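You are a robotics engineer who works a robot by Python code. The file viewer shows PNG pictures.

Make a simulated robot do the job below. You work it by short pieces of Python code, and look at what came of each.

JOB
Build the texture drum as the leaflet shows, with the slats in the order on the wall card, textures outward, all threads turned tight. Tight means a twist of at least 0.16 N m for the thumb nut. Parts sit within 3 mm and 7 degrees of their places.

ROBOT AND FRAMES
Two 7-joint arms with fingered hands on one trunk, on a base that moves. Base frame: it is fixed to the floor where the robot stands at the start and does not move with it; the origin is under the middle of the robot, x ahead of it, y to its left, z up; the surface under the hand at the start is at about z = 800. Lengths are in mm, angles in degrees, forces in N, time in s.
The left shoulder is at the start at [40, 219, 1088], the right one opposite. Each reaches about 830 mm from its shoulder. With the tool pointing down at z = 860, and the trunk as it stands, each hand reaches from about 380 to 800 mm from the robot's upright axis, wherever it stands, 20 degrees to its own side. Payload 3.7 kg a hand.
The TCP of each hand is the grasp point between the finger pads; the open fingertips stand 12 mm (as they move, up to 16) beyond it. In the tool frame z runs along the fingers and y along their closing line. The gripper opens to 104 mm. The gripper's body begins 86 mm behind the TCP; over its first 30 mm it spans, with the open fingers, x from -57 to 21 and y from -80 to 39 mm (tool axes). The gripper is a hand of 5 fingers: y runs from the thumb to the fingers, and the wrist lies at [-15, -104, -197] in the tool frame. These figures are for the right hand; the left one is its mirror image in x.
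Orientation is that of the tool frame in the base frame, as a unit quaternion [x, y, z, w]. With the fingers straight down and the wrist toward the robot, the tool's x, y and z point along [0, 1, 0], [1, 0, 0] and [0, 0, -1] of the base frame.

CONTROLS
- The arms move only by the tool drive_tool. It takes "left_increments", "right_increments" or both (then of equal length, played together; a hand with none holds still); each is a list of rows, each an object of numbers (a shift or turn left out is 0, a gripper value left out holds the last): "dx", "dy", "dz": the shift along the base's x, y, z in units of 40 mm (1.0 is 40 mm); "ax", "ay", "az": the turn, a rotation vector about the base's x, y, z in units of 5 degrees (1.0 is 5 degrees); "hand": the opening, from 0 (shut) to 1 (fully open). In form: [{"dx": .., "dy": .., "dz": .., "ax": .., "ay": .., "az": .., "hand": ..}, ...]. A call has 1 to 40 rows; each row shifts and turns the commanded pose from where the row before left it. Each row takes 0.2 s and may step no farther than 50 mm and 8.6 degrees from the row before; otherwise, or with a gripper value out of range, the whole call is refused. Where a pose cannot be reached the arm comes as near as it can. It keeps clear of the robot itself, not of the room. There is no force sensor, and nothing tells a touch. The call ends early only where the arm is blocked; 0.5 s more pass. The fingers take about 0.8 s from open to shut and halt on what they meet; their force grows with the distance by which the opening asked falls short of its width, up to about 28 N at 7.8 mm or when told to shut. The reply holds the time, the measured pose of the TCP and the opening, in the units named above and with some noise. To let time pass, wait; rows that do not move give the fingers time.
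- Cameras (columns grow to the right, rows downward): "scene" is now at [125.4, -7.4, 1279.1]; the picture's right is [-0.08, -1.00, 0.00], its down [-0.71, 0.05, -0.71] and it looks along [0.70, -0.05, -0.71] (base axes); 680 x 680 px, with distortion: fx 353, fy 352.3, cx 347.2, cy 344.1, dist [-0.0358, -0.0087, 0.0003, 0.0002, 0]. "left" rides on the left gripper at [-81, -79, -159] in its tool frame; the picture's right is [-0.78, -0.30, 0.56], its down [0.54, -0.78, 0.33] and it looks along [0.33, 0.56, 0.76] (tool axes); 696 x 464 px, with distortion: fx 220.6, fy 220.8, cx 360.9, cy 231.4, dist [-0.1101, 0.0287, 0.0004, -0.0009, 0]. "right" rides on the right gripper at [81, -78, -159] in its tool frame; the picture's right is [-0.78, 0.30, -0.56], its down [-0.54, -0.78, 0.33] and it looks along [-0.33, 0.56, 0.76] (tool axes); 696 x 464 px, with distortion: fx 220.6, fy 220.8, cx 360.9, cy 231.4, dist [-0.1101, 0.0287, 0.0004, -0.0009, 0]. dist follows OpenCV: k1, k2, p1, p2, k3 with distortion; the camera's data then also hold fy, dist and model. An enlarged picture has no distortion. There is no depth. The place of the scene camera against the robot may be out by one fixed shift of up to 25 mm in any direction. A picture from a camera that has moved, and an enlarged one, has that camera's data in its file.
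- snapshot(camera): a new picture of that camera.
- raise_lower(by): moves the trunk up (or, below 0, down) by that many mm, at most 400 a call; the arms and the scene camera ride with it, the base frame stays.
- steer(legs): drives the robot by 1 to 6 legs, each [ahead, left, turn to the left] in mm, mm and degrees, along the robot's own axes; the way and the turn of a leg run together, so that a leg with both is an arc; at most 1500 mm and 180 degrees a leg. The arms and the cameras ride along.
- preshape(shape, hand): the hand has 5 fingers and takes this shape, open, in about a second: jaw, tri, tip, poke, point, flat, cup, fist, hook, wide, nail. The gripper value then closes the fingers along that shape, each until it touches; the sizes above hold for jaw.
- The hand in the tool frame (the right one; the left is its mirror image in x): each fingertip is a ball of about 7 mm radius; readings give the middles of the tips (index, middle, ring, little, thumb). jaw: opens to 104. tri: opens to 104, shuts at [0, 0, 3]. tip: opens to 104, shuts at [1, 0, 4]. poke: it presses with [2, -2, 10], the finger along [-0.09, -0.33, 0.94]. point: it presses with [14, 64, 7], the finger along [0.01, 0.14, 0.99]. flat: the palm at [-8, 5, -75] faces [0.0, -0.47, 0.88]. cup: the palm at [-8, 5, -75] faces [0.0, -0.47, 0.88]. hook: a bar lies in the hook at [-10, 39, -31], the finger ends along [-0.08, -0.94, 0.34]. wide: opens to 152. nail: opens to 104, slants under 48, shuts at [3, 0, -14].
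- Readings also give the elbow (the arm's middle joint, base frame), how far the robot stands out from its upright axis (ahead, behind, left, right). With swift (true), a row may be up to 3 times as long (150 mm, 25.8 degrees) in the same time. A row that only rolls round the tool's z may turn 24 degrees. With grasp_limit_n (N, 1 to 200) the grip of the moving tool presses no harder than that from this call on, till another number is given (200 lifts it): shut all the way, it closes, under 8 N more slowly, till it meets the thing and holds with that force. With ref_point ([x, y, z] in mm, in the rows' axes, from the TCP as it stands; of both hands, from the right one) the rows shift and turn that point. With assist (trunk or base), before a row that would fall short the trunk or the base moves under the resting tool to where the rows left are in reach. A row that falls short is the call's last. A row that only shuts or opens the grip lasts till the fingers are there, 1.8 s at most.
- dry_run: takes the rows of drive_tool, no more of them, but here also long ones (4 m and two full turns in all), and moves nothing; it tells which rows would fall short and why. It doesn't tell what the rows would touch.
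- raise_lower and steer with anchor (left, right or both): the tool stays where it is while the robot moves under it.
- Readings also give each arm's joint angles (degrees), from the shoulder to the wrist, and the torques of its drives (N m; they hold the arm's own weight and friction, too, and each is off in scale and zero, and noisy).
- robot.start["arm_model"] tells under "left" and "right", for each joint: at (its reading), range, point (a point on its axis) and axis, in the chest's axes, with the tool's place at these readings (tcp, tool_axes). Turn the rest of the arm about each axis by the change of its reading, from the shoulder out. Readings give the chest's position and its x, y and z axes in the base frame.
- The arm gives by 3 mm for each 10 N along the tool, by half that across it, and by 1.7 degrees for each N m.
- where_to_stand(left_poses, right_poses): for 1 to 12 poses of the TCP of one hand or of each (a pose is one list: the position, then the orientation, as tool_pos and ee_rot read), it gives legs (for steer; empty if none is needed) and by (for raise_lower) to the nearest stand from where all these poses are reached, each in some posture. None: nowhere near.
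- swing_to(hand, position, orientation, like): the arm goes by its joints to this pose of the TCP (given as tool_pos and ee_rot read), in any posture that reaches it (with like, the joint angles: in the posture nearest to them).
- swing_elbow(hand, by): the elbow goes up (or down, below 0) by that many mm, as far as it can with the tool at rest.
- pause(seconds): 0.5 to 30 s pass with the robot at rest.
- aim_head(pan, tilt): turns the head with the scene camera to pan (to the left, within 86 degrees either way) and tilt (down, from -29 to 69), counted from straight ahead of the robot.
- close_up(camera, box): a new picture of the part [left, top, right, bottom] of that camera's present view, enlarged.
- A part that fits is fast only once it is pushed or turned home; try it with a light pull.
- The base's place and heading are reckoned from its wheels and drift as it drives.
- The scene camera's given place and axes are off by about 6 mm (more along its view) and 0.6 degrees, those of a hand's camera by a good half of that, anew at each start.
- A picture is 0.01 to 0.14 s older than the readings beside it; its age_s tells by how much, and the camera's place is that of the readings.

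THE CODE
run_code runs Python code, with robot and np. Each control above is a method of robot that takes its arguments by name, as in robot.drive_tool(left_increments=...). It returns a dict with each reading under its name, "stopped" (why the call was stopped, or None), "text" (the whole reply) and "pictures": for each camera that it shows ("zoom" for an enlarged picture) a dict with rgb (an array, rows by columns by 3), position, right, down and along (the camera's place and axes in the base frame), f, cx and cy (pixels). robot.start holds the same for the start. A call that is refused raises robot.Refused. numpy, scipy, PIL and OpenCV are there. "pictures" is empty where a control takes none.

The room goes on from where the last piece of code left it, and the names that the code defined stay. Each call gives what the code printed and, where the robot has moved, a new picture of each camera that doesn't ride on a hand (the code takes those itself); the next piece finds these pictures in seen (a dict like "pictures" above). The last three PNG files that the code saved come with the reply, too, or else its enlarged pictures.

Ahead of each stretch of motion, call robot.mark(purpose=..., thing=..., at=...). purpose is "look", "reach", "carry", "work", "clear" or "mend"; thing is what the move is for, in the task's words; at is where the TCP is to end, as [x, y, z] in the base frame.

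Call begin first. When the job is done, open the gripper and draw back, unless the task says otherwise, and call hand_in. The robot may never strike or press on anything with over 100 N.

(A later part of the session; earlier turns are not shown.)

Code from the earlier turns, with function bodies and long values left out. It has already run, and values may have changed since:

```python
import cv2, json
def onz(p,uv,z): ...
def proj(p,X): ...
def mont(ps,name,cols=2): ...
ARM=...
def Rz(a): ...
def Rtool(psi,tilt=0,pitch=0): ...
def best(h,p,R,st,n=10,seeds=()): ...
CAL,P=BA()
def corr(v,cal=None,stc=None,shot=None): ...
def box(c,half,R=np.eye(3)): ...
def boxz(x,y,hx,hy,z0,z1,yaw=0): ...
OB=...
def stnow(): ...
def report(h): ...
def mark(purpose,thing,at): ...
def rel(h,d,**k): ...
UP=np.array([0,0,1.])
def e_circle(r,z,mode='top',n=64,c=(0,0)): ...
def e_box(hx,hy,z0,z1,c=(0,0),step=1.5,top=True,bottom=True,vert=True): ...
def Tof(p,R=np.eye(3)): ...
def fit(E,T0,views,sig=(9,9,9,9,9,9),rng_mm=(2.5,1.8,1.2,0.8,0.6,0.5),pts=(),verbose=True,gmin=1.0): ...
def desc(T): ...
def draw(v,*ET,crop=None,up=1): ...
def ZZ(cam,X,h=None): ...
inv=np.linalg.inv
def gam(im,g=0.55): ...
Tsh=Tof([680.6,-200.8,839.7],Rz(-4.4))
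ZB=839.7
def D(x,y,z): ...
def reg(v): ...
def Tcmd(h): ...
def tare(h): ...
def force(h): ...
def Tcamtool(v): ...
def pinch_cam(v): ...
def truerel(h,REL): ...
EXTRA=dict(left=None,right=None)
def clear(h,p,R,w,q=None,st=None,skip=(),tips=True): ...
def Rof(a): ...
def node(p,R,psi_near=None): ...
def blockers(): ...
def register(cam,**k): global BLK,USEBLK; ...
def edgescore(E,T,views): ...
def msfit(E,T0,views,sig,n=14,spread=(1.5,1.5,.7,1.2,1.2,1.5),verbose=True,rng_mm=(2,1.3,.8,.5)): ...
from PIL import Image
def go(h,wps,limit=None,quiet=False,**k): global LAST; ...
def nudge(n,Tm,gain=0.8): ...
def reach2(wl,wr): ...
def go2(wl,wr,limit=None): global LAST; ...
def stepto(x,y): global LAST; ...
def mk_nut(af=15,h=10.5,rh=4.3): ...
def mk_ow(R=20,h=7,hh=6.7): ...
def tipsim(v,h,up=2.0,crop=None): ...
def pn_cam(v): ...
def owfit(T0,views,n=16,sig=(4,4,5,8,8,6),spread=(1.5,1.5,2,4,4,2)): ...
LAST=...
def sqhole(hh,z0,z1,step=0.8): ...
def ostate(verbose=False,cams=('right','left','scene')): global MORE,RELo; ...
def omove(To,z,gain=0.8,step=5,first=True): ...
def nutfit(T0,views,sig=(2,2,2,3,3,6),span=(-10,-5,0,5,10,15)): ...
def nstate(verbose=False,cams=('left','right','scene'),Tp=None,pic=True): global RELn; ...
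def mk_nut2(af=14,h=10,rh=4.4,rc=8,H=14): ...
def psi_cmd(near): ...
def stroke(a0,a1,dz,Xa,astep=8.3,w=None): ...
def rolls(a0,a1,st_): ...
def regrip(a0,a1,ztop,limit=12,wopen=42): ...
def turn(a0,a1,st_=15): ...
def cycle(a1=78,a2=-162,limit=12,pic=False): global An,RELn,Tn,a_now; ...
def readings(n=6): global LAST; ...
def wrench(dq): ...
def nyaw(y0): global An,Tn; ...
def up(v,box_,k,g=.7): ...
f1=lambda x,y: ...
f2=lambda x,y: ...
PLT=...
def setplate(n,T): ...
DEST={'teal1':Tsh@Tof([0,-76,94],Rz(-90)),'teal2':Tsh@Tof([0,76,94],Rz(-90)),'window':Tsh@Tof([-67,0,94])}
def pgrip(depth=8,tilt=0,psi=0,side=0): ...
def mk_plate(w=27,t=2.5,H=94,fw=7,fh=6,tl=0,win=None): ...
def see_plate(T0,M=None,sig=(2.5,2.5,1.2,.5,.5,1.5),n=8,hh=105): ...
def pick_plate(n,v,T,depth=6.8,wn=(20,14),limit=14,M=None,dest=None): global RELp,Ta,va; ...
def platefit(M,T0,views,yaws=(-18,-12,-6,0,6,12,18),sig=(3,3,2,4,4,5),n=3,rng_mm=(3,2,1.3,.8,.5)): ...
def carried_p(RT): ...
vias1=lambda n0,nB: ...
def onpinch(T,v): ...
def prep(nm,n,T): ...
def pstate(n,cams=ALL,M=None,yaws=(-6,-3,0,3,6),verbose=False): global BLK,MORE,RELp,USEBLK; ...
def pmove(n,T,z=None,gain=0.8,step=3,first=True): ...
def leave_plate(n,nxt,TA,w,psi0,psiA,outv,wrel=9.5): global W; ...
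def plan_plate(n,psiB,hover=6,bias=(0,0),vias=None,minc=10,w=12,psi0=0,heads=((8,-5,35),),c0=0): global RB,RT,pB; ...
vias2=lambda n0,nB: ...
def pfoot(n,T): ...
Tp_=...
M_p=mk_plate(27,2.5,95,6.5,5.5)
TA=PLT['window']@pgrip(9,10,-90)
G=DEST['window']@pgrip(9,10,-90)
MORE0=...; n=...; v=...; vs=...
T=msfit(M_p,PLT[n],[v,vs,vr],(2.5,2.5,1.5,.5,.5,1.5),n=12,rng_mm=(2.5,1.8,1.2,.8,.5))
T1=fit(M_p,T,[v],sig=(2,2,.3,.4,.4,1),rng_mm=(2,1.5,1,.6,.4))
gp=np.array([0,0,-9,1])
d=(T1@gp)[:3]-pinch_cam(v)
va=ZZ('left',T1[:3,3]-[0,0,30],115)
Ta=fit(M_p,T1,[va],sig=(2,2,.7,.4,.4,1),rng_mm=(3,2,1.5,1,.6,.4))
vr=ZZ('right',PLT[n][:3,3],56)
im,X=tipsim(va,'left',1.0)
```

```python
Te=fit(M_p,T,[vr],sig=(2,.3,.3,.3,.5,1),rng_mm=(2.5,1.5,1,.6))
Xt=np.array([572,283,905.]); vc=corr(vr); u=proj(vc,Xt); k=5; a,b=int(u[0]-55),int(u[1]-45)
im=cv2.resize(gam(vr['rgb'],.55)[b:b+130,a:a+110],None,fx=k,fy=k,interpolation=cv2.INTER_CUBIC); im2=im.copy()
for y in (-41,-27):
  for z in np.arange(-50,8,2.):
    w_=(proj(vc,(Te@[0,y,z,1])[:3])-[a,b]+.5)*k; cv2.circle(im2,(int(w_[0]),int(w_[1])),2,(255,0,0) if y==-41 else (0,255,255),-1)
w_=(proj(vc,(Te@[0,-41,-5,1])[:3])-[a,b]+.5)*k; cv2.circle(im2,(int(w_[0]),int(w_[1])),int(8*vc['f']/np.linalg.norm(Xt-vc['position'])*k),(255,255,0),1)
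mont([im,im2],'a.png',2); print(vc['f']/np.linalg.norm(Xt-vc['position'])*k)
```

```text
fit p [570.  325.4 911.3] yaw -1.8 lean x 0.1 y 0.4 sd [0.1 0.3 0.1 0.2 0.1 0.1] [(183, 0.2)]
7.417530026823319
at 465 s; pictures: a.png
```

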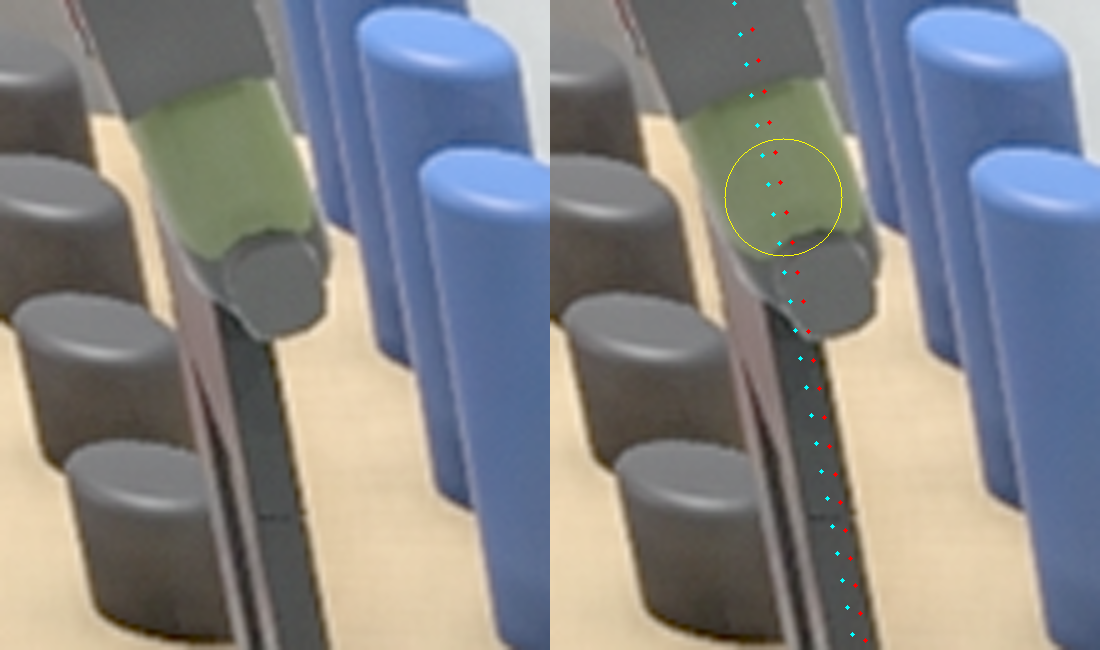

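```python
d=np.array([-0.2,-0.8,-3.0]); go('left',[rel('left',d,w=62,n=2),dict(w=0)],limit=9)
RELp=inv(Tcamtool(va))@Tof(Ta[:3,3]-d,Ta[:3,:3])
vh=ZZ('left',Ta[:3,3]-[0,0,30],115); Th=fit(M_p,Tcamtool(vh)@RELp,[vh],sig=(1.5,1.5,.7,2,2,2),rng_mm=(3,2,1.5,1,.6,.4))
f=np.array(LAST['left_fingertips'])
if abs(f[0,0])<3 and abs(f[4,0])<3 and f[0,1]-f[4,1]>60:
    mark('carry','window plate',DEST[n][:3,3]); tare('left')
    go('left',[rel('left',[0,0,15],step=4),rel('left',[0,0,38],step=12)]); print('F',force('left'))
    Tp=Tcmd('left')@truerel('left',RELp); vh=ZZ('left',Tp[:3,3]-[0,0,35],115)
    res=platefit(M_p,Tcamtool(vh)@RELp,[vh],yaws=(-3,0,3),sig=(1,1,1,4,4,3),n=5); Th=res[0][1]; print(desc(Th)); RELp=inv(Tcamtool(vh))@Th; print(RELp[:3,3])
mont([draw(dict(vh,rgb=gam(vh['rgb'],.6)),(M_p,Th),up=1.3)],'a.png',1)
```

```text
left at [571.3 324.1 906.1] psi,tilt,pitch [-92.1   9.8  -0.3] off cmd [-0.9  1.7 -1.2] [-0.3  0.2  0.2] w 49.1 tips [0.4, 29.7, 3.7] [0.1, -34.0, 2.6] q [80.8, 78.3, -106.4, 61.5, 140.0, -77.0, -126.8] z 1233.4
fit p [573.3 324.9 909.6] yaw -1.9 lean x 0.2 y 0.4 sd [0.3 0.2 0.3 0.1 0.1 0.2] [(227, 0.09)]
left at [572.5 323.3 943.9] psi,tilt,pitch [-92.1   9.8  -0.3] off cmd [ 0.3  0.9 -1.4] [-0.3  0.2  0.2] w 48.7 tips [0.4, 29.7, 3.7] [0.1, -34.0, 2.6] q [85.2, 80.9, -103.4, 64.7, 135.7, -81.0, -121.4] z 1233.4
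F [ 0.2  0.3 -1.6]
p [574.6 325.2 949. ] yaw -2.0 lean x -0.1 y -0.2
[ 2.9 -0.4 -3.6]
at 468 s; pictures: scene, a.png
```

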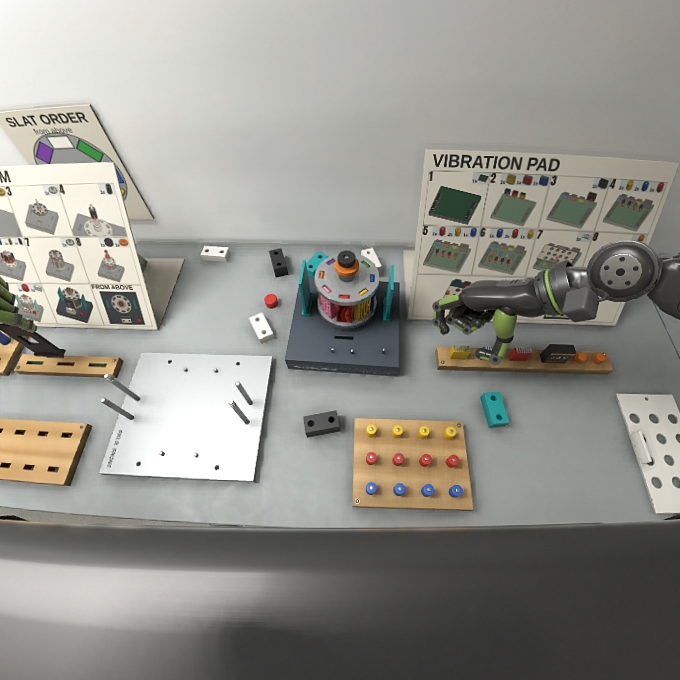

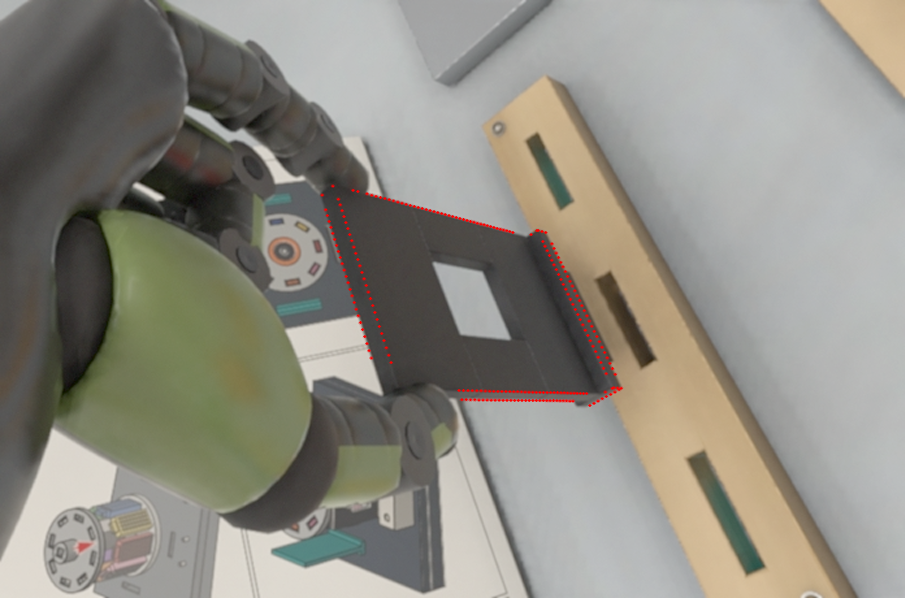

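```python
vias3=lambda n0,nB:[[np.array([x,y,z,nB[3],nB[4],0])] for x in (585,595) for y in (100,0,-100) for z in (985,1000)]
W=plan_plate(n,-94,hover=7,bias=(-3,0),vias=vias3,minc=15,w=50,psi0=-92,heads=((4,-25,22),))
if W and go('left',W): Ap,Tp_=pstate(n,yaws=(-3,0,3),verbose=True)
```

```text
[572.2 322.4 945.3 -92.3  10.    0. ] [ 608.5 -196.9  951.3  -94.3    9.6   -0.5]
path 15 rows via [[595.0, -100.0, 985.0, -94.0, 10.0, 0.0]] clear (28.2, 'drum165', 55, 12) tried 1 q [  91.   33. -108.  107.   94.  -35.  -29.]
[40, 44, 48, 54, 56, 57, 59, 61, 62, 57, 41, 42, 28, 20, 8]
left at [ 609.1 -195.8  952.9] psi,tilt,pitch [-94.2   9.4  -0.6] off cmd [0.6 1.1 1.6] [-0.1  0.2  0.2] w 48.2 tips [0.4, 29.7, 3.7] [0.1, -34.0, 2.6] q [90.0, 33.9, -106.5, 107.0, 93.7, -36.2, -28.7] z 1235.5
reg left 6 shift at target [1.  0.6 0.7] rot [-0.2  0.1 -0. ]
reg right 6 shift at target [-1.  -0.6 -1.1] rot [-0.3  0.3  0.1]
reg scene 5 shift at target [-0.4 -0.2  0.3] rot [-0.1  0.  -0.1]
own top [-2.6  1.3 21. ] foot [-3.2  0.6 21. ] rot [-0.4  0.3  0.3]
all top [-4.1  2.2 23. ] foot [-3.7  1.4 23. ] rot [-0.4 -0.2  0.1]
[436, 436, 436, 436, 436]
at 472 s; pictures: scene, a.png
```

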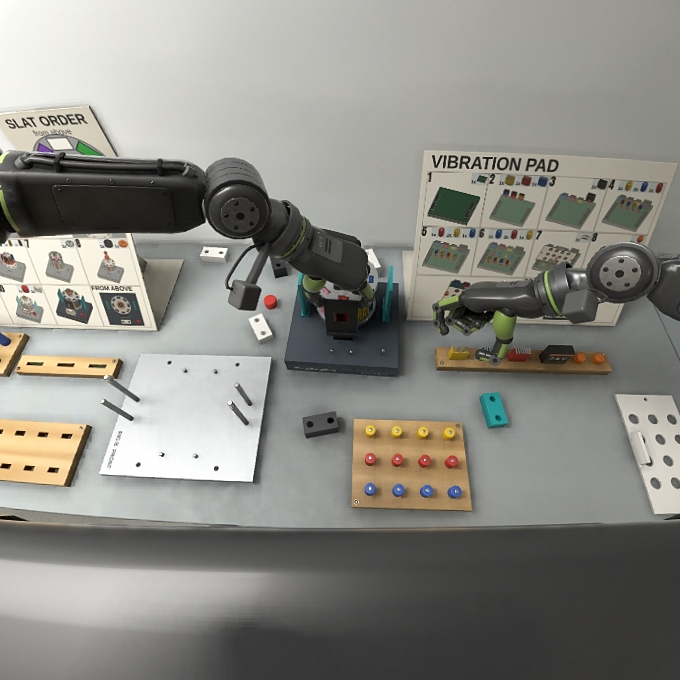

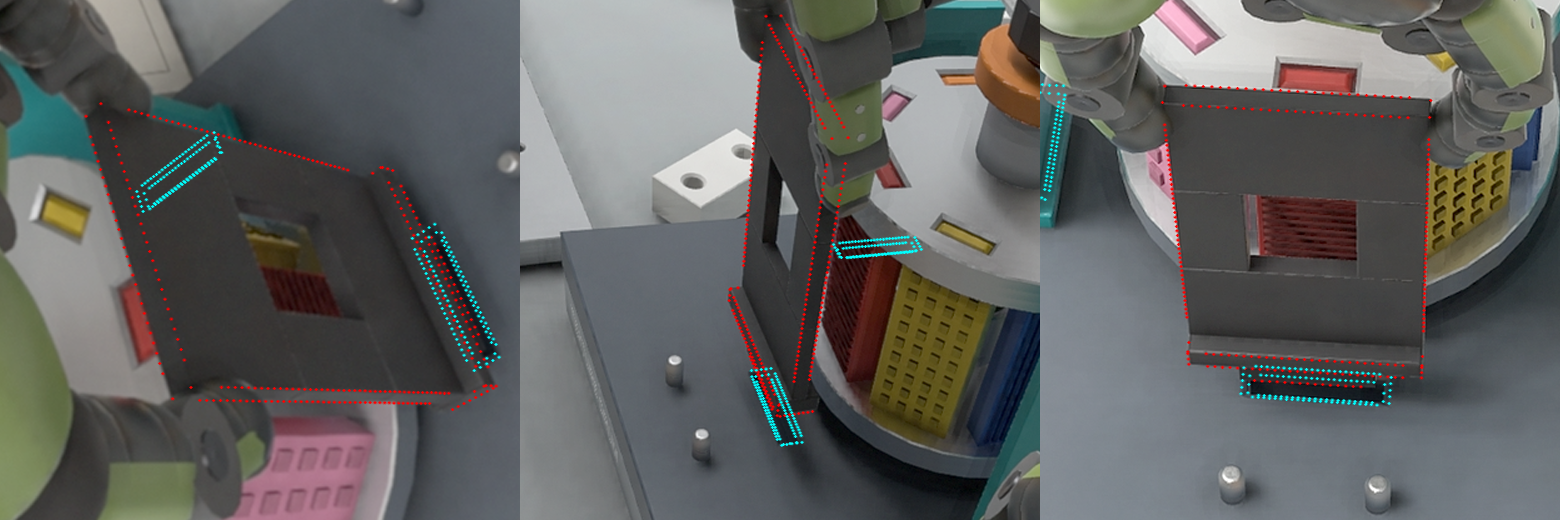

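```python
mark('work','window plate',DEST[n][:3,3])
pmove(n,Tp_,16.5,0.75,step=3,first=False); Ap,Tp_=pstate(n,yaws=(-3,0,3))
if pfoot(n,Tp_)<1.9:
    pmove(n,Tp_,-2.0,0.6,step=2.6,first=False); Ap,Tp_=pstate(n,M=M_p,yaws=(-3,0,3))
```

```text
left at [ 612.3 -198.   943.5] psi,tilt,pitch [-94.2   9.2   0. ] off cmd [ 0.9  0.7 -1.3] [0.1 0.2 0.2] w 48.2 tips [0.4, 29.7, 3.7] [0.1, -34.0, 2.6] q [89.2, 32.9, -106.7, 105.6, 93.4, -36.2, -29.2] z 1235.5
F [-1.2  0.4  0.6]
own top [-1.   0.9 15.1] foot [-1.2  1.3 15.1] rot [0.2 0.1 0.1]
all top [-1.1  1.  15.2] foot [-1.6  1.3 15.2] rot [0.1 0.2 0.1]
[431, 431, 431, 431, 431]
at 473 s; pictures: scene, a.png
```

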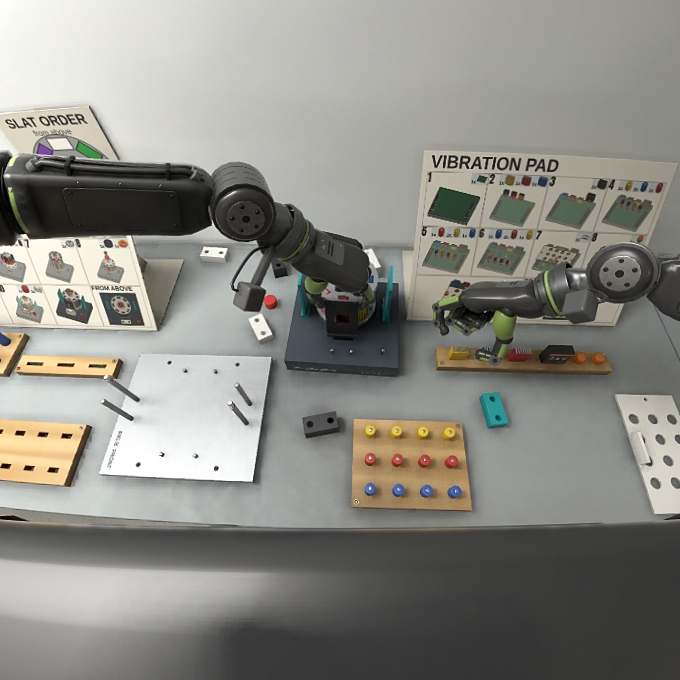

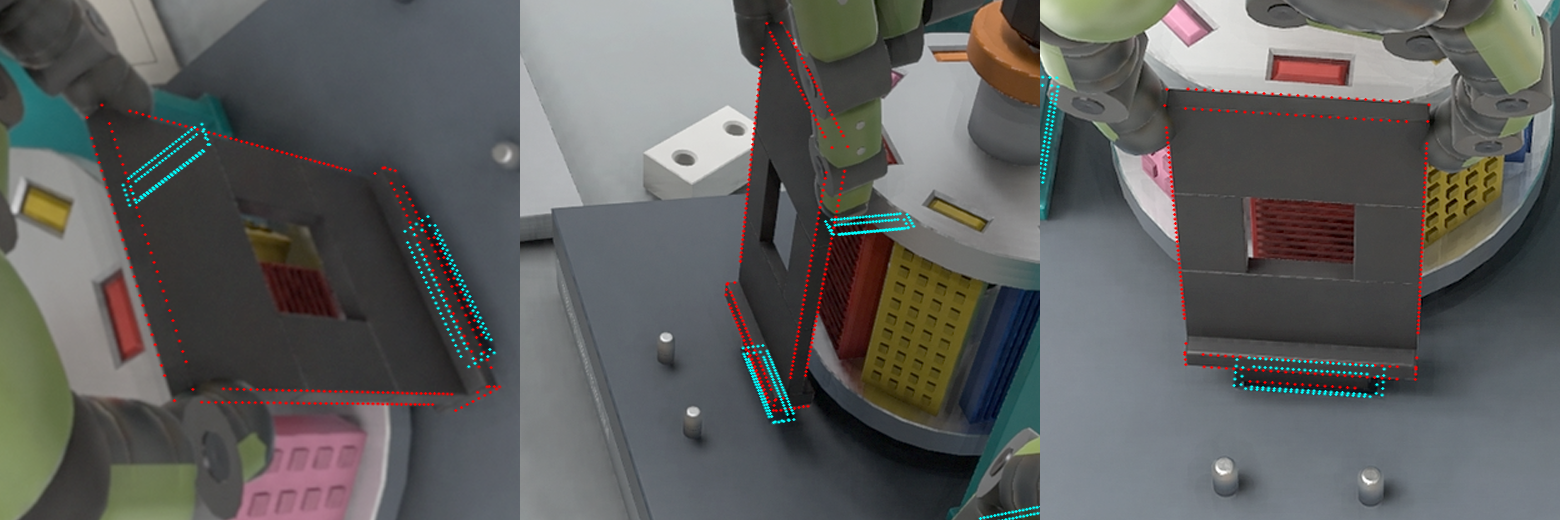

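```python
pmove(n,Tp_,-2.0,0.85,step=2.5,first=True); Ap,Tp_=pstate(n,M=M_p,yaws=(-3,0,3))
```

```text
left at [ 612.9 -198.7  929.1] psi,tilt,pitch [-94.1   9.4  -0.1] off cmd [0.6 1.  1.5] [0.1 0.3 0.4] w 48.2 tips [0.4, 29.7, 3.7] [0.7, -34.1, 3.3] q [87.2, 32.3, -107.2, 104.2, 92.0, -35.0, -29.7] z 1235.6
F [-0.1  1.5  4.9]
own top [ 0.7 -0.  -0.9] foot [ 1.1  0.  -0.9] rot [ 0.  -0.2  0.2]
all top [ 1.6 -0.1 -0.6] foot [ 0.5 -0.4 -0.6] rot [-0.2  0.6 -0.2]
[391, 391, 391, 390, 390]
at 475 s; pictures: scene, a.png
```

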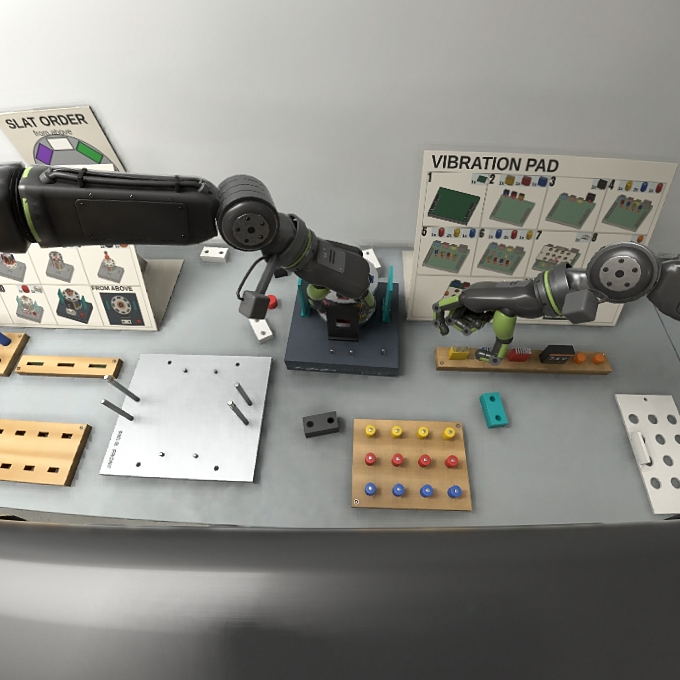

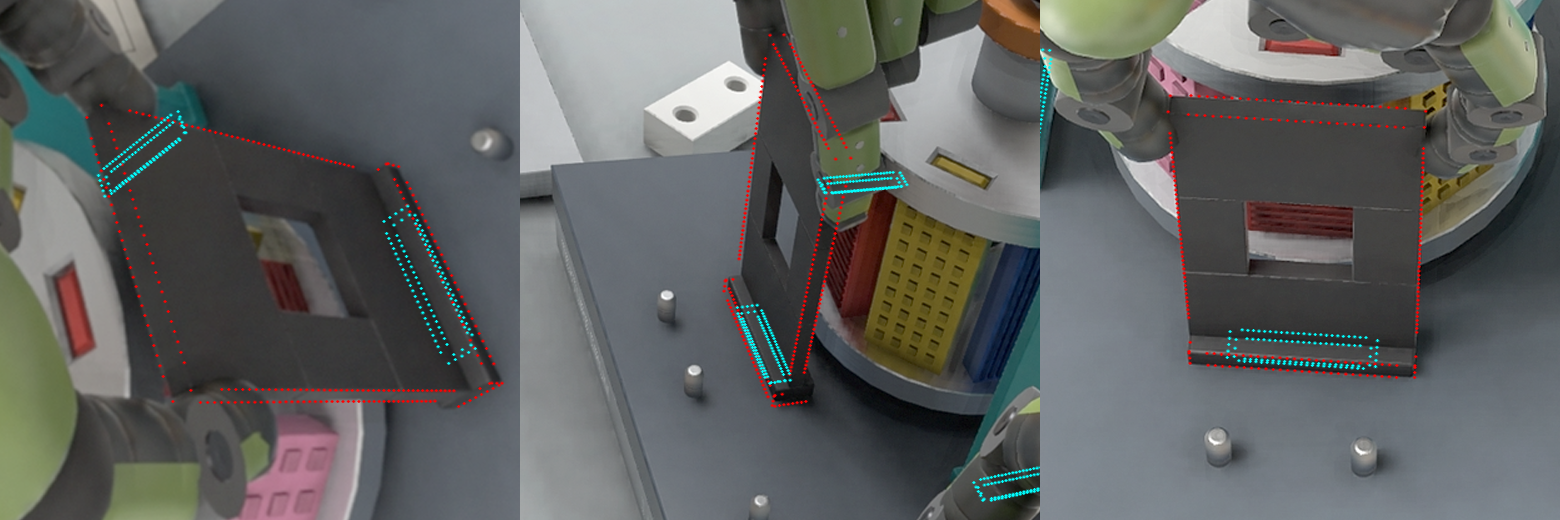

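```python
setplate('window',DEST['window']); report('left'); report('right')
for c_ in ('right','scene','left'): register(c_,verbose=False)
Xw=np.array([815,-252,820.])
vw1=reg(ZZ('right',Xw,75)); vw2=reg(ZZ('scene',Xw+[0,-30,0],56)); vb=reg(ZZ('right',P['red'],56)); vw3=reg(ZZ('right',np.array([790,-320,900.]),200))
mont([vw1['rgb'],vw2['rgb'],vb['rgb'],vw3['rgb']],'a.png',2)
print(OB['vib'],OB['wall'])
```

```text
left at [ 612.9 -198.7  929.1] psi,tilt,pitch [-94.1   9.4  -0.1] off cmd [0.6 1.  1.5] [0.1 0.3 0.4] w 48.2 tips [0.4, 29.7, 3.7] [0.7, -34.1, 3.3] q [87.2, 32.3, -107.2, 104.2, 92.0, -35.0, -29.7] z 1235.6
right at [ 545.8 -373.1  922.2] psi,tilt,pitch [48. 25. -0.] off cmd [ 0.8 -1.6  2.2] [ 0. -0. -0.] w 47.7 tips [1.8, 31.3, -14.5] [1.7, -31.1, -13.6] q [62.9, 69.2, -86.1, 115.3, 103.5, -39.5, -9.6] z 1235.6
(array([ 740.3, -534. ,  935.7]), array([218.2, 149. ,   3. ]), array([[-0. ,  0.4, -0.9],
       [-1. , -0. ,  0. ],
       [ 0. ,  0.9,  0.4]])) (array([ 987.3,   -3.3, 1001.2]), array([ 100., 1500., 1000.]), array([[ 1.,  0.,  0.],
       [-0.,  1., -0.],
       [-0.,  0.,  1.]]))
at 475 s; pictures: a.png
```

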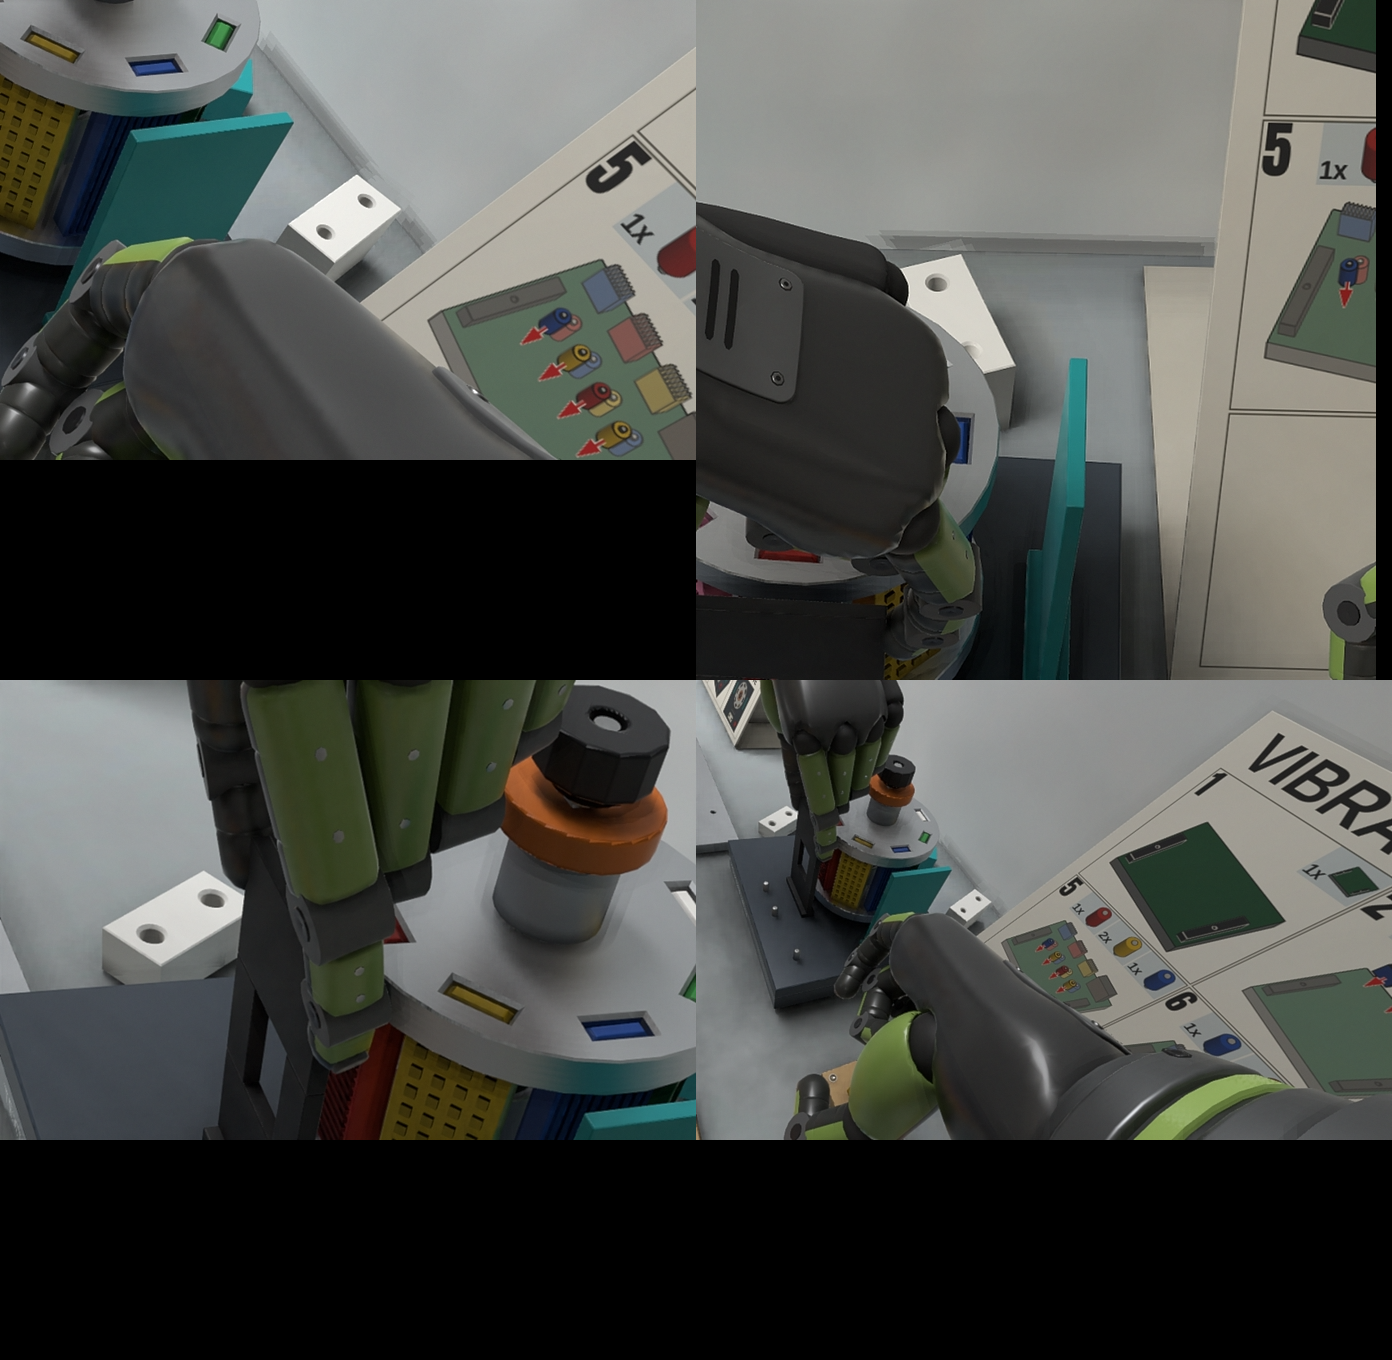

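```python
def mk_blk(hl=28,hw=13,H=31,rh=4.3,hs=17):
    return e_box(hl,hw,-H,0,step=1.5)+e_circle(rh,0,'top',20,(hs,0))+e_circle(rh,0,'top',20,(-hs,0))
T0=Tof((P['w3a']+P['w3b'])/2,Rz(17)); res=[]
MORE=MORE0+[box(DEST['window'][:3,3]-47*UP,(3,27.5,48),DEST['window'][:3,:3])]; MORE0=list(MORE); BLK=blockers(); USEBLK=True
for hl in (27,28,29):
  for hw in (12,13,14):
    for H in (30,32,34):
        M=mk_blk(hl,hw,H); T=fit(M,T0,[vw1,vw2],sig=(2,2,1.5,.2,.2,3),rng_mm=(2.5,1.5,1,.6),verbose=False); res.append((edgescore(np.array(M),T,[corr(vw1),corr(vw2)]),hl,hw,H,T))
res.sort(key=lambda r:-r[0])
for r in res[:4]: print(round(r[0]),r[1:4],desc(r[4]))
_,hl,hw,Hb,Tblk=res[0]; M_b=mk_blk(hl,hw,Hb)
mont([draw(vw1,(M_b,Tblk),crop=(Tblk[:3,3]-[0,0,10],230),up=2.5),draw(vw2,(M_b,Tblk),crop=(Tblk[:3,3]-[0,0,10],230),up=1.8)],'a.png',2); USEBLK=False
print([onz(corr(vw2),uv,801).round() for uv in ((448,267),(470,590),(510,255),(200,247))])
OB['vibback']=boxz(812,-466,60,150,801,1000,-2); OB['w3']=box(Tblk[:3,3]-Hb/2*UP,(hl,hw,Hb/2),Tblk[:3,:3])
yb=np.degrees(np.arctan2(Tblk[1,0],Tblk[0,0])); st=stnow()
Tdb=Tsh@Tof([-98,0,Hb],Rz(90))
def bgrip(psi,tilt,pitch,depth,side=0): R=Rtool(psi,tilt,pitch); return Tof(Rz(psi)@[0,side,0]+[0,0,-depth]-R@[0,0,3.8],R)
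out=[]
for h in ('left','right'):
  for tilt in range(-30,31,5):
    for pitch in (-15,-10,-5,0,5,10,15):
      for depth in (9,):
        G=bgrip(0,tilt,pitch,depth); A_=Tblk@G; c1=clear(h,A_[:3,3],A_[:3,:3],66,None,st,('w3','table'))[0]
        for fl in (0,180):
            B_=Tdb@Tof([0,0,0],Rz(fl))@G; c2=clear(h,B_[:3,3],B_[:3,:3],66,None,st,('base','pin0','pin1'))[0]
            out.append((min(c1[0],c2[0]),h,tilt,pitch,fl,c1,c2))
out.sort(key=lambda r:-r[0])
for r in out[:12]: print(r)
print('width pinch')
o2=[]
for tilt in range(-20,11,3):
  for pitch in (-10,0,10):
    for side in (0,-8,-14):
        A_=Tblk@bgrip(-90,tilt,pitch,9,side); o2.append((clear('left',A_[:3,3],A_[:3,:3],38,None,st,('w3','table'))[:2],tilt,pitch,side))
o2.sort(key=lambda r:-r[0][0][0])
for r in o2[:5]: print(r)
```

```text
135 (29, 12, 32) p [ 815.4 -253.3  834. ] yaw 17.8 lean x -0.1 y 0.1
134 (28, 13, 32) p [ 816.9 -253.   830.9] yaw 17.7 lean x 0.0 y 0.1
134 (28, 13, 30) p [ 816.9 -253.   830.9] yaw 17.7 lean x 0.0 y 0.0
133 (29, 12, 34) p [ 815.3 -253.3  834. ] yaw 17.8 lean x -0.0 y 0.1
[array([ 871., -329.,  801.]), array([ 719., -324.,  801.]), array([ 877., -353.,  801.]), array([ 882., -235.,  801.])]
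(9.6, 'left', -20, 15, 0, (9.6, 'drum0', 46), (17.9, 'f_window', 0))
(4.0, 'left', -25, 15, 0, (4.0, 'drum15', 46), (17.3, 'f_window', 0))
(0.7, 'right', -5, 10, 180, (1.6, 'wall', 2), (0.7, 'p_window', 13))
(0.1, 'right', -25, 15, 0, (1.6, 'wall', 2), (0.1, 'p_window', 34))
(-0.4, 'right', -30, 15, 0, (-0.4, 'p_teal2', 49), (3.6, 'p_window', 34))
(-0.4, 'right', -5, 5, 180, (-0.4, 'vibback', 47), (2.2, 'p_window', 13))
(-0.6, 'left', -20, 10, 0, (-0.6, 'drum0', 46), (20.3, 'f_window', 0))
(-1.2, 'left', -30, 15, 0, (-1.2, 'drum15', 46), (16.8, 'f_window', 0))
(-1.2, 'left', -15, 15, 0, (-1.2, 'vib', 49), (18.5, 'f_window', 0))
(-3.2, 'right', -10, 5, 180, (4.1, 'wall', 2), (-3.2, 'p_window', 13))
(-4.3, 'right', -20, 15, 0, (1.3, 'wall', 2), (-4.3, 'p_window', 26))
(-4.3, 'right', -5, 10, 0, (1.6, 'wall', 2), (-4.3, 'p_window', 27))
width pinch
([(5.7, 'vibback', 8), (7.1, 'nut', 49)], 1, 10, -14)
([(4.6, 'wall', 43), (7.1, 'vibback', 8)], -2, 10, -14)
([(3.8, 'nut', 49), (6.4, 'vibback', 8)], 4, 10, -8)
([(3.8, 'nut', 49), (4.3, 'vibback', 8)], 4, 10, -14)
([(3.4, 'wall', 43), (7.8, 'vibback', 8)], 1, 10, -8)
at 475 s; pictures: a.png
```

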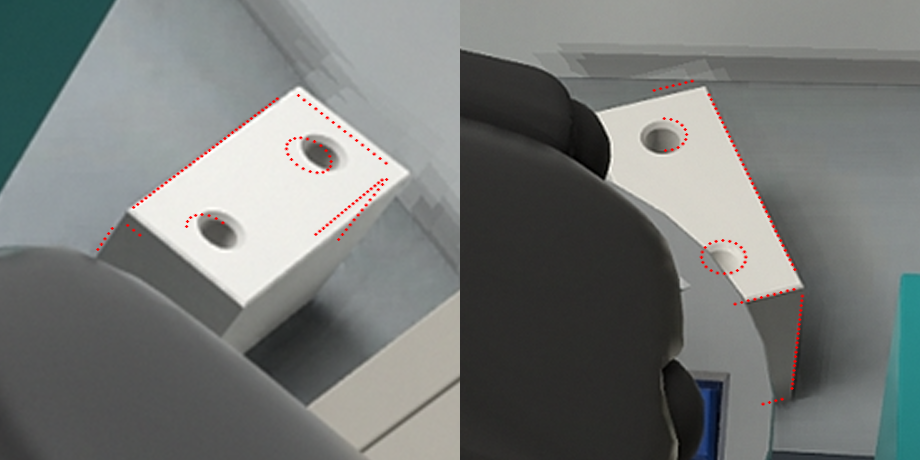

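```python
vc=corr(vw1); u0=proj(vc,Tblk[:3,3]-[0,0,10])
for z in (831,834):
    C=np.array([onz(vc,((x-230)/2.5+u0[0],(y-230)/2.5+u0[1]),z) for x,y in ((300,87),(410,172),(245,305),(128,210),(321,153),(216,230))]); print(z,[round(np.linalg.norm(C[i]-C[(i+1)%4]),1) for i in range(4)],round(np.linalg.norm(C[4]-C[5]),1),C[:4].mean(0))
Tblk=Tof([815,-252,833.5],Rz(17.7)); hl,hw,Hb=28,14,32; OB['w3']=box(Tblk[:3,3]-Hb/2*UP,(hl,hw,Hb/2),Tblk[:3,:3]); Tdb=Tsh@Tof([-98,0,Hb],Rz(90))
OB['btn']=boxz(*D(-93,-72,0)[:2],11,11,ZB,ZB+18.5)
out=[]
for tilt in (-14,-17,-20,-23):
  for pitch in (10,13,16,19):
    for dpsi in (-6,0,6):
      for side in (-4,0,4):
        G=bgrip(dpsi,tilt,pitch,13.5)@np.eye(4); G=Tof([0,side,0])@G; A_=Tblk@G; c1=clear('left',A_[:3,3],A_[:3,:3],68,None,st,('w3','table'))
        B_=Tdb@G; c2=clear('left',B_[:3,3],B_[:3,:3],68,None,st,('base','pin0','pin1'))[0]
        out.append((min(c1[0][0],c2[0]),tilt,pitch,dpsi,side,c1[:3],c2))
out.sort(key=lambda r:-r[0])
for r in [r for r in out if r[3]==0 and r[4]==0][:5]+out[:4]: print(r)
G=bgrip(0,-20,15,13.5)
for nm,X in (('pick',Tblk@G),('put',Tdb@G)):
    print(nm,node(X[:3,3],X[:3,:3],40),[(round(b[0]),b[1].round().astype(int).tolist()) for b in best('left',X[:3,3],X[:3,:3],st,n=10)[:4]])
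print('button')
OB.pop('btn'); o3=[]
for tilt in (0,8,16):
  for psi in range(-110,41,15):
    R=Rtool(psi,tilt); p1=np.array([718,-46,812.])-R@[0,0,3.8]; p2=D(-93,-72,11)-R@[0,0,3.8]
    o3.append((tilt,psi,clear('left',p1,R,38,None,st,('table',))[0],clear('left',p2,R,36,None,st,('base','pin2'))[0]))
for r in o3: print(r)
Image.new('RGB',(8,8)).save('a.png')
```

```text
831 [np.float64(25.6), np.float64(57.9), np.float64(26.1), np.float64(57.9)] 35.5 [ 822. -252.  831.]
834 [np.float64(25.3), np.float64(57.3), np.float64(25.8), np.float64(57.3)] 35.1 [ 818.3 -253.9  834. ]
(8.9, -20, 16, 0, 0, [(8.9, 'drum15', 46), (8.9, 'drum0', 46), (10.1, 'wall', 5)], (17.1, 'f_window', 0))
(8.3, -23, 19, 0, 0, [(8.3, 'wall', 8), (13.1, 'drum15', 46), (13.4, 'drum0', 46)], (15.6, 'f_window', 0))
(7.5, -17, 16, 0, 0, [(7.5, 'vib', 49), (8.0, 'vibback', 49), (9.6, 'wall', 8)], (17.5, 'f_window', 0))
(7.1, -20, 19, 0, 0, [(7.1, 'wall', 8), (15.9, 'drum15', 46), (15.9, 'drum0', 46)], (16.1, 'f_window', 0))
(5.9, -23, 16, 0, 0, [(5.9, 'drum15', 46), (6.0, 'drum0', 46), (7.1, 'drum30', 46)], (16.7, 'f_window', 0))
(11.0, -17, 16, 0, 4, [(11.0, 'wall', 8), (11.2, 'vib', 49), (11.4, 'vibback', 49)], (18.1, 'btn', 1))
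(10.5, -20, 19, 6, 0, [(10.5, 'wall', 8), (10.5, 'drum15', 46), (10.5, 'drum0', 46)], (18.8, 'btn', 1))
(10.2, -17, 19, 6, 4, [(10.2, 'wall', 8), (13.9, 'drum0', 46), (13.9, 'drum15', 46)], (19.2, 'btn', 1))
(9.9, -20, 19, 6, 4, [(9.9, 'drum15', 46), (9.9, 'drum0', 46), (11.8, 'wall', 8)], (19.1, 'btn', 1))
pick [ 815.6 -250.5  823.4   17.7  -20.    15. ] [(21, [66, -2, -87, 36, 61, -46, 68]), (21, [70, -2, -97, 36, -111, 43, -110]), (20, [62, -3, -74, 36, 50, -50, 65]), (20, [74, -3, -111, 36, -98, 38, -108])]
put [ 581.7 -192.2  861.6   85.6  -20.    15. ] [(25, [85, 4, -119, 105, -118, 90, 19]), (5, [4, -18, -36, 105, -44, -108, 109]), (5, [4, -18, -36, 105, -44, -108, 109]), (5, [4, -18, -36, 105, -44, -108, 109])]
button
(0, -110, (14.9, 'base', 28), (8.1, 'p_window', 13))
(0, -95, (16.5, 'base', 28), (12.9, 'p_teal1', 43))
(0, -80, (18.4, 'base', 5), (8.0, 'p_teal1', 34))
(0, -65, (15.0, 'w2', 1), (6.6, 'p_teal1', 34))
(0, -50, (8.1, 'w2', 1), (8.3, 'drum45', 35))
(0, -35, (1.7, 'w2', 1), (2.3, 'p_window', 27))
(0, -20, (-0.7, 'w2', 1), (-3.7, 'p_window', 35))
(0, -5, (3.8, 'w2', 1), (-9.0, 'p_window', 34))
(0, 10, (10.0, 'w2', 1), (1.6, 'p_window', 31))
(0, 25, (8.9, 'nut', 49), (4.4, 'p_window', 31))
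(0, 40, (6.8, 'ow', 49), (6.7, 'p_window', 28))
(8, -110, (16.4, 'base', 28), (12.6, 'p_window', 9))
(8, -95, (16.8, 'base', 28), (19.3, 'p_window', 9))
(8, -80, (16.8, 'base', 5), (15.3, 'p_teal1', 34))
(8, -65, (14.4, 'w2', 9), (12.5, 'p_teal1', 34))
(8, -50, (8.0, 'w2', 1), (13.5, 'p_window', 27))
(8, -35, (1.7, 'w2', 1), (9.3, 'p_window', 27))
(8, -20, (-0.7, 'w2', 1), (6.0, 'p_window', 34))
(8, -5, (3.9, 'w2', 1), (-1.8, 'p_window', 34))
(8, 10, (-3.7, 'ow', 49), (1.9, 'p_window', 34))
(8, 25, (-13.5, 'ow', 49), (5.3, 'p_window', 31))
(8, 40, (-3.6, 'p_teal2', 46), (8.6, 'p_window', 28))
(16, -110, (17.8, 'base', 28), (14.4, 'p_window', 9))
(16, -95, (17.0, 'base', 28), (19.6, 'pin1', 9))
(16, -80, (15.0, 'base', 5), (20.2, 'pin1', 1))
(16, -65, (11.8, 'w2', 9), (19.4, 'p_teal1', 34))
(16, -50, (6.4, 'w2', 9), (19.5, 'p_window', 27))
(16, -35, (1.6, 'w2', 1), (17.1, 'p_window', 27))
(16, -20, (-0.7, 'w2', 1), (13.2, 'p_window', 34))
(16, -5, (-7.4, 'p_window', 49), (6.1, 'p_window', 34))
(16, 10, (-19.2, 'ow', 49), (4.3, 'p_window', 34))
(16, 25, (-19.5, 'ow', 49), (8.5, 'p_window', 31))
(16, 40, (-15.8, 'p_teal2', 46), (10.1, 'p_window', 31))
at 475 s; pictures: a.png
```

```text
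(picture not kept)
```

```python
import inspect
from PIL import Image
r=robot.snapshot(camera='scene')
Image.fromarray(r['pictures']['scene']['rgb']).save('s.png')
```

```text
at 475 s; pictures: s.png
```

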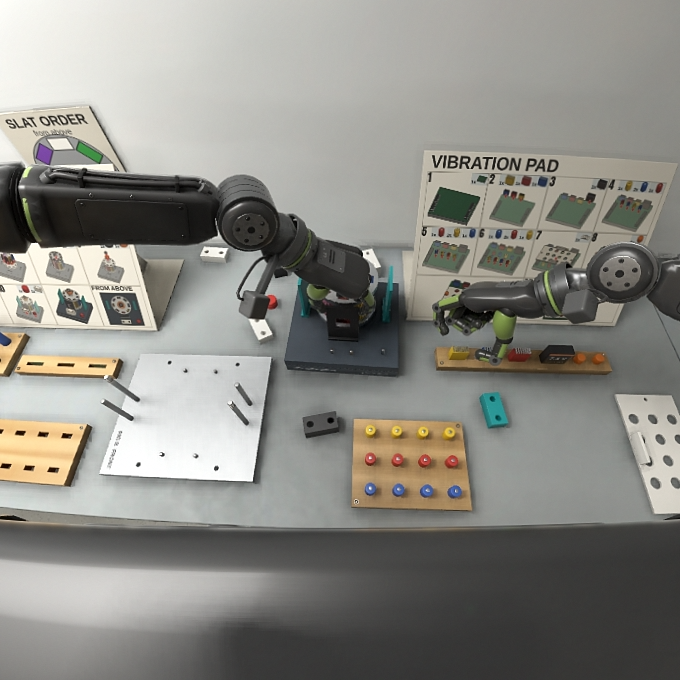

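```python
a=robot.close_up(camera='scene',box=[0,235,150,345])['pictures']['zoom']
Image.fromarray(a['rgb']).save('s.png')
```

```text
at 475 s; pictures: s.png
```

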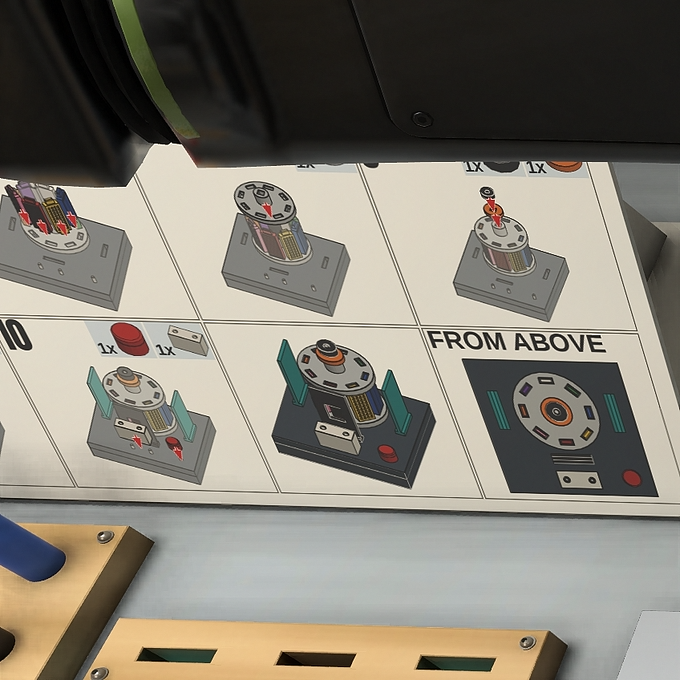

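```python
for n in OB: print(n, np.round(OB[n][0]), np.round(OB[n][1]))
print(P['red'], desc(Tblk), EXTRA, ARM['left']['rng'], ARM['right']['rng'])
a=robot.close_up(camera='scene',box=[235,235,415,415])['pictures']['zoom']
Image.fromarray(a['rgb']).save('s.png')
```

```text
table [594.  -3. 782.] [ 290. 1200.   20.]
wall [ 987.   -3. 1001.] [ 100. 1500. 1000.]
vib [ 740. -534.  936.] [218. 149.   3.]
leaf [732. 386. 936.] [215. 149.   3.]
base [ 656. -200.  821.] [ 95. 100.  18.]
shaft [ 681. -201.  897.] [ 5.  5. 58.]
plugrack [ 589. -493.  810.] [ 22. 125.   8.]
plugs [ 587. -493.  827.] [  7. 102.  25.]
motorrack [ 399. -303.  810.] [68. 90.  8.]
motors [ 399. -301.  820.] [54. 73. 18.]
teal2 [ 487. -454.  812.] [29. 15. 10.]
teal1 [ 818. -133.  812.] [29. 15. 10.]
blk2 [ 462. -159.  815.] [15. 29. 13.]
blk1 [821. -51. 815.] [29. 15. 13.]
w2 [655. -34. 810.] [29. 15.  8.]
w3 [ 815. -252.  818.] [28. 14. 16.]
rig [485.  66. 808.] [110. 125.   6.]
postsR [481. -35. 856.] [22.  5. 54.]
postsL [487. 164. 856.] [22.  5. 54.]
tray [422. 542. 819.] [70. 75. 17.]
s_orange [ 684. -158.  890.] [ 6. 14. 30.]
t_orange [ 684. -158.  924.] [2. 8. 4.]
s_purple [ 714. -173.  890.] [ 6. 14. 30.]
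t_purple [ 714. -173.  924.] [2. 8. 4.]
s_white [ 723. -205.  890.] [ 6. 14. 30.]
t_white [ 723. -205.  924.] [2. 8. 4.]
s_green [ 708. -234.  890.] [ 6. 14. 30.]
t_green [ 708. -234.  924.] [2. 8. 4.]
s_pink [ 653. -168.  890.] [ 6. 14. 30.]
t_pink [ 653. -168.  924.] [2. 8. 4.]
s_blue [ 676. -244.  890.] [ 6. 14. 30.]
t_blue [ 676. -244.  924.] [2. 8. 4.]
s_yellow [ 647. -228.  890.] [ 6. 14. 30.]
t_yellow [ 647. -228.  924.] [2. 8. 4.]
s_red [ 638. -197.  890.] [ 6. 14. 30.]
t_red [ 638. -197.  924.] [2. 8. 4.]
spacerA [ 681. -201.  880.] [12.  5. 40.]
spacer45 [ 681. -201.  880.] [12.  5. 40.]
spacer90 [ 681. -201.  880.] [12.  5. 40.]
spacer135 [ 681. -201.  880.] [12.  5. 40.]
thread [ 681. -201.  907.] [ 4.  4. 68.]
hubT [ 681. -201.  942.] [12. 12. 11.]
ow [ 681. -201.  956.] [18. 18.  4.]
nut [ 681. -201.  968.] [14. 14.  8.]
p_teal1 [ 675. -277.  887.] [ 2. 27. 47.]
f_teal1 [ 675. -277.  843.] [ 7. 27.  3.]
p_window [ 614. -196.  888.] [ 2. 27. 47.]
f_window [ 614. -196.  844.] [ 7. 27.  3.]
p_teal2 [ 686. -125.  888.] [ 2. 27. 47.]
f_teal2 [ 686. -125.  844.] [ 7. 27.  3.]
grack [571. 325. 810.] [ 18. 100.   8.]
blueposts [600. 540. 836.] [10. 85. 36.]
pin0 [ 584. -176.  845.] [3. 3. 5.]
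pin1 [ 582. -210.  845.] [3. 3. 5.]
pin2 [ 582. -265.  846.] [3. 3. 6.]
drum0 [ 681. -201.  890.] [54.  7. 40.]
drum15 [ 681. -201.  890.] [54.  7. 40.]
drum30 [ 681. -201.  890.] [54.  7. 40.]
drum45 [ 681. -201.  890.] [54.  7. 40.]
drum60 [ 681. -201.  890.] [54.  7. 40.]
drum75 [ 681. -201.  890.] [54.  7. 40.]
drum90 [ 681. -201.  890.] [54.  7. 40.]
drum105 [ 681. -201.  890.] [54.  7. 40.]
drum120 [ 681. -201.  890.] [54.  7. 40.]
drum135 [ 681. -201.  890.] [54.  7. 40.]
drum150 [ 681. -201.  890.] [54.  7. 40.]
drum165 [ 681. -201.  890.] [54.  7. 40.]
vibback [ 812. -466.  900.] [ 60. 150. 100.]
[717.6 -46.  819.6] p [ 815.  -252.   833.5] yaw 17.7 lean x 0.0 y 0.0 {'left': None, 'right': None} [[ -66.  170.]
 [ -23.  147.]
 [-147.  147.]
 [   2.  144.]
 [-164.  164.]
 [-115.  115.]
 [-172.  172.]] [[ -66.  170.]
 [ -23.  147.]
 [-147.  147.]
 [   2.  144.]
 [-164.  164.]
 [-115.  115.]
 [-172.  172.]]
at 475 s; pictures: s.png
```

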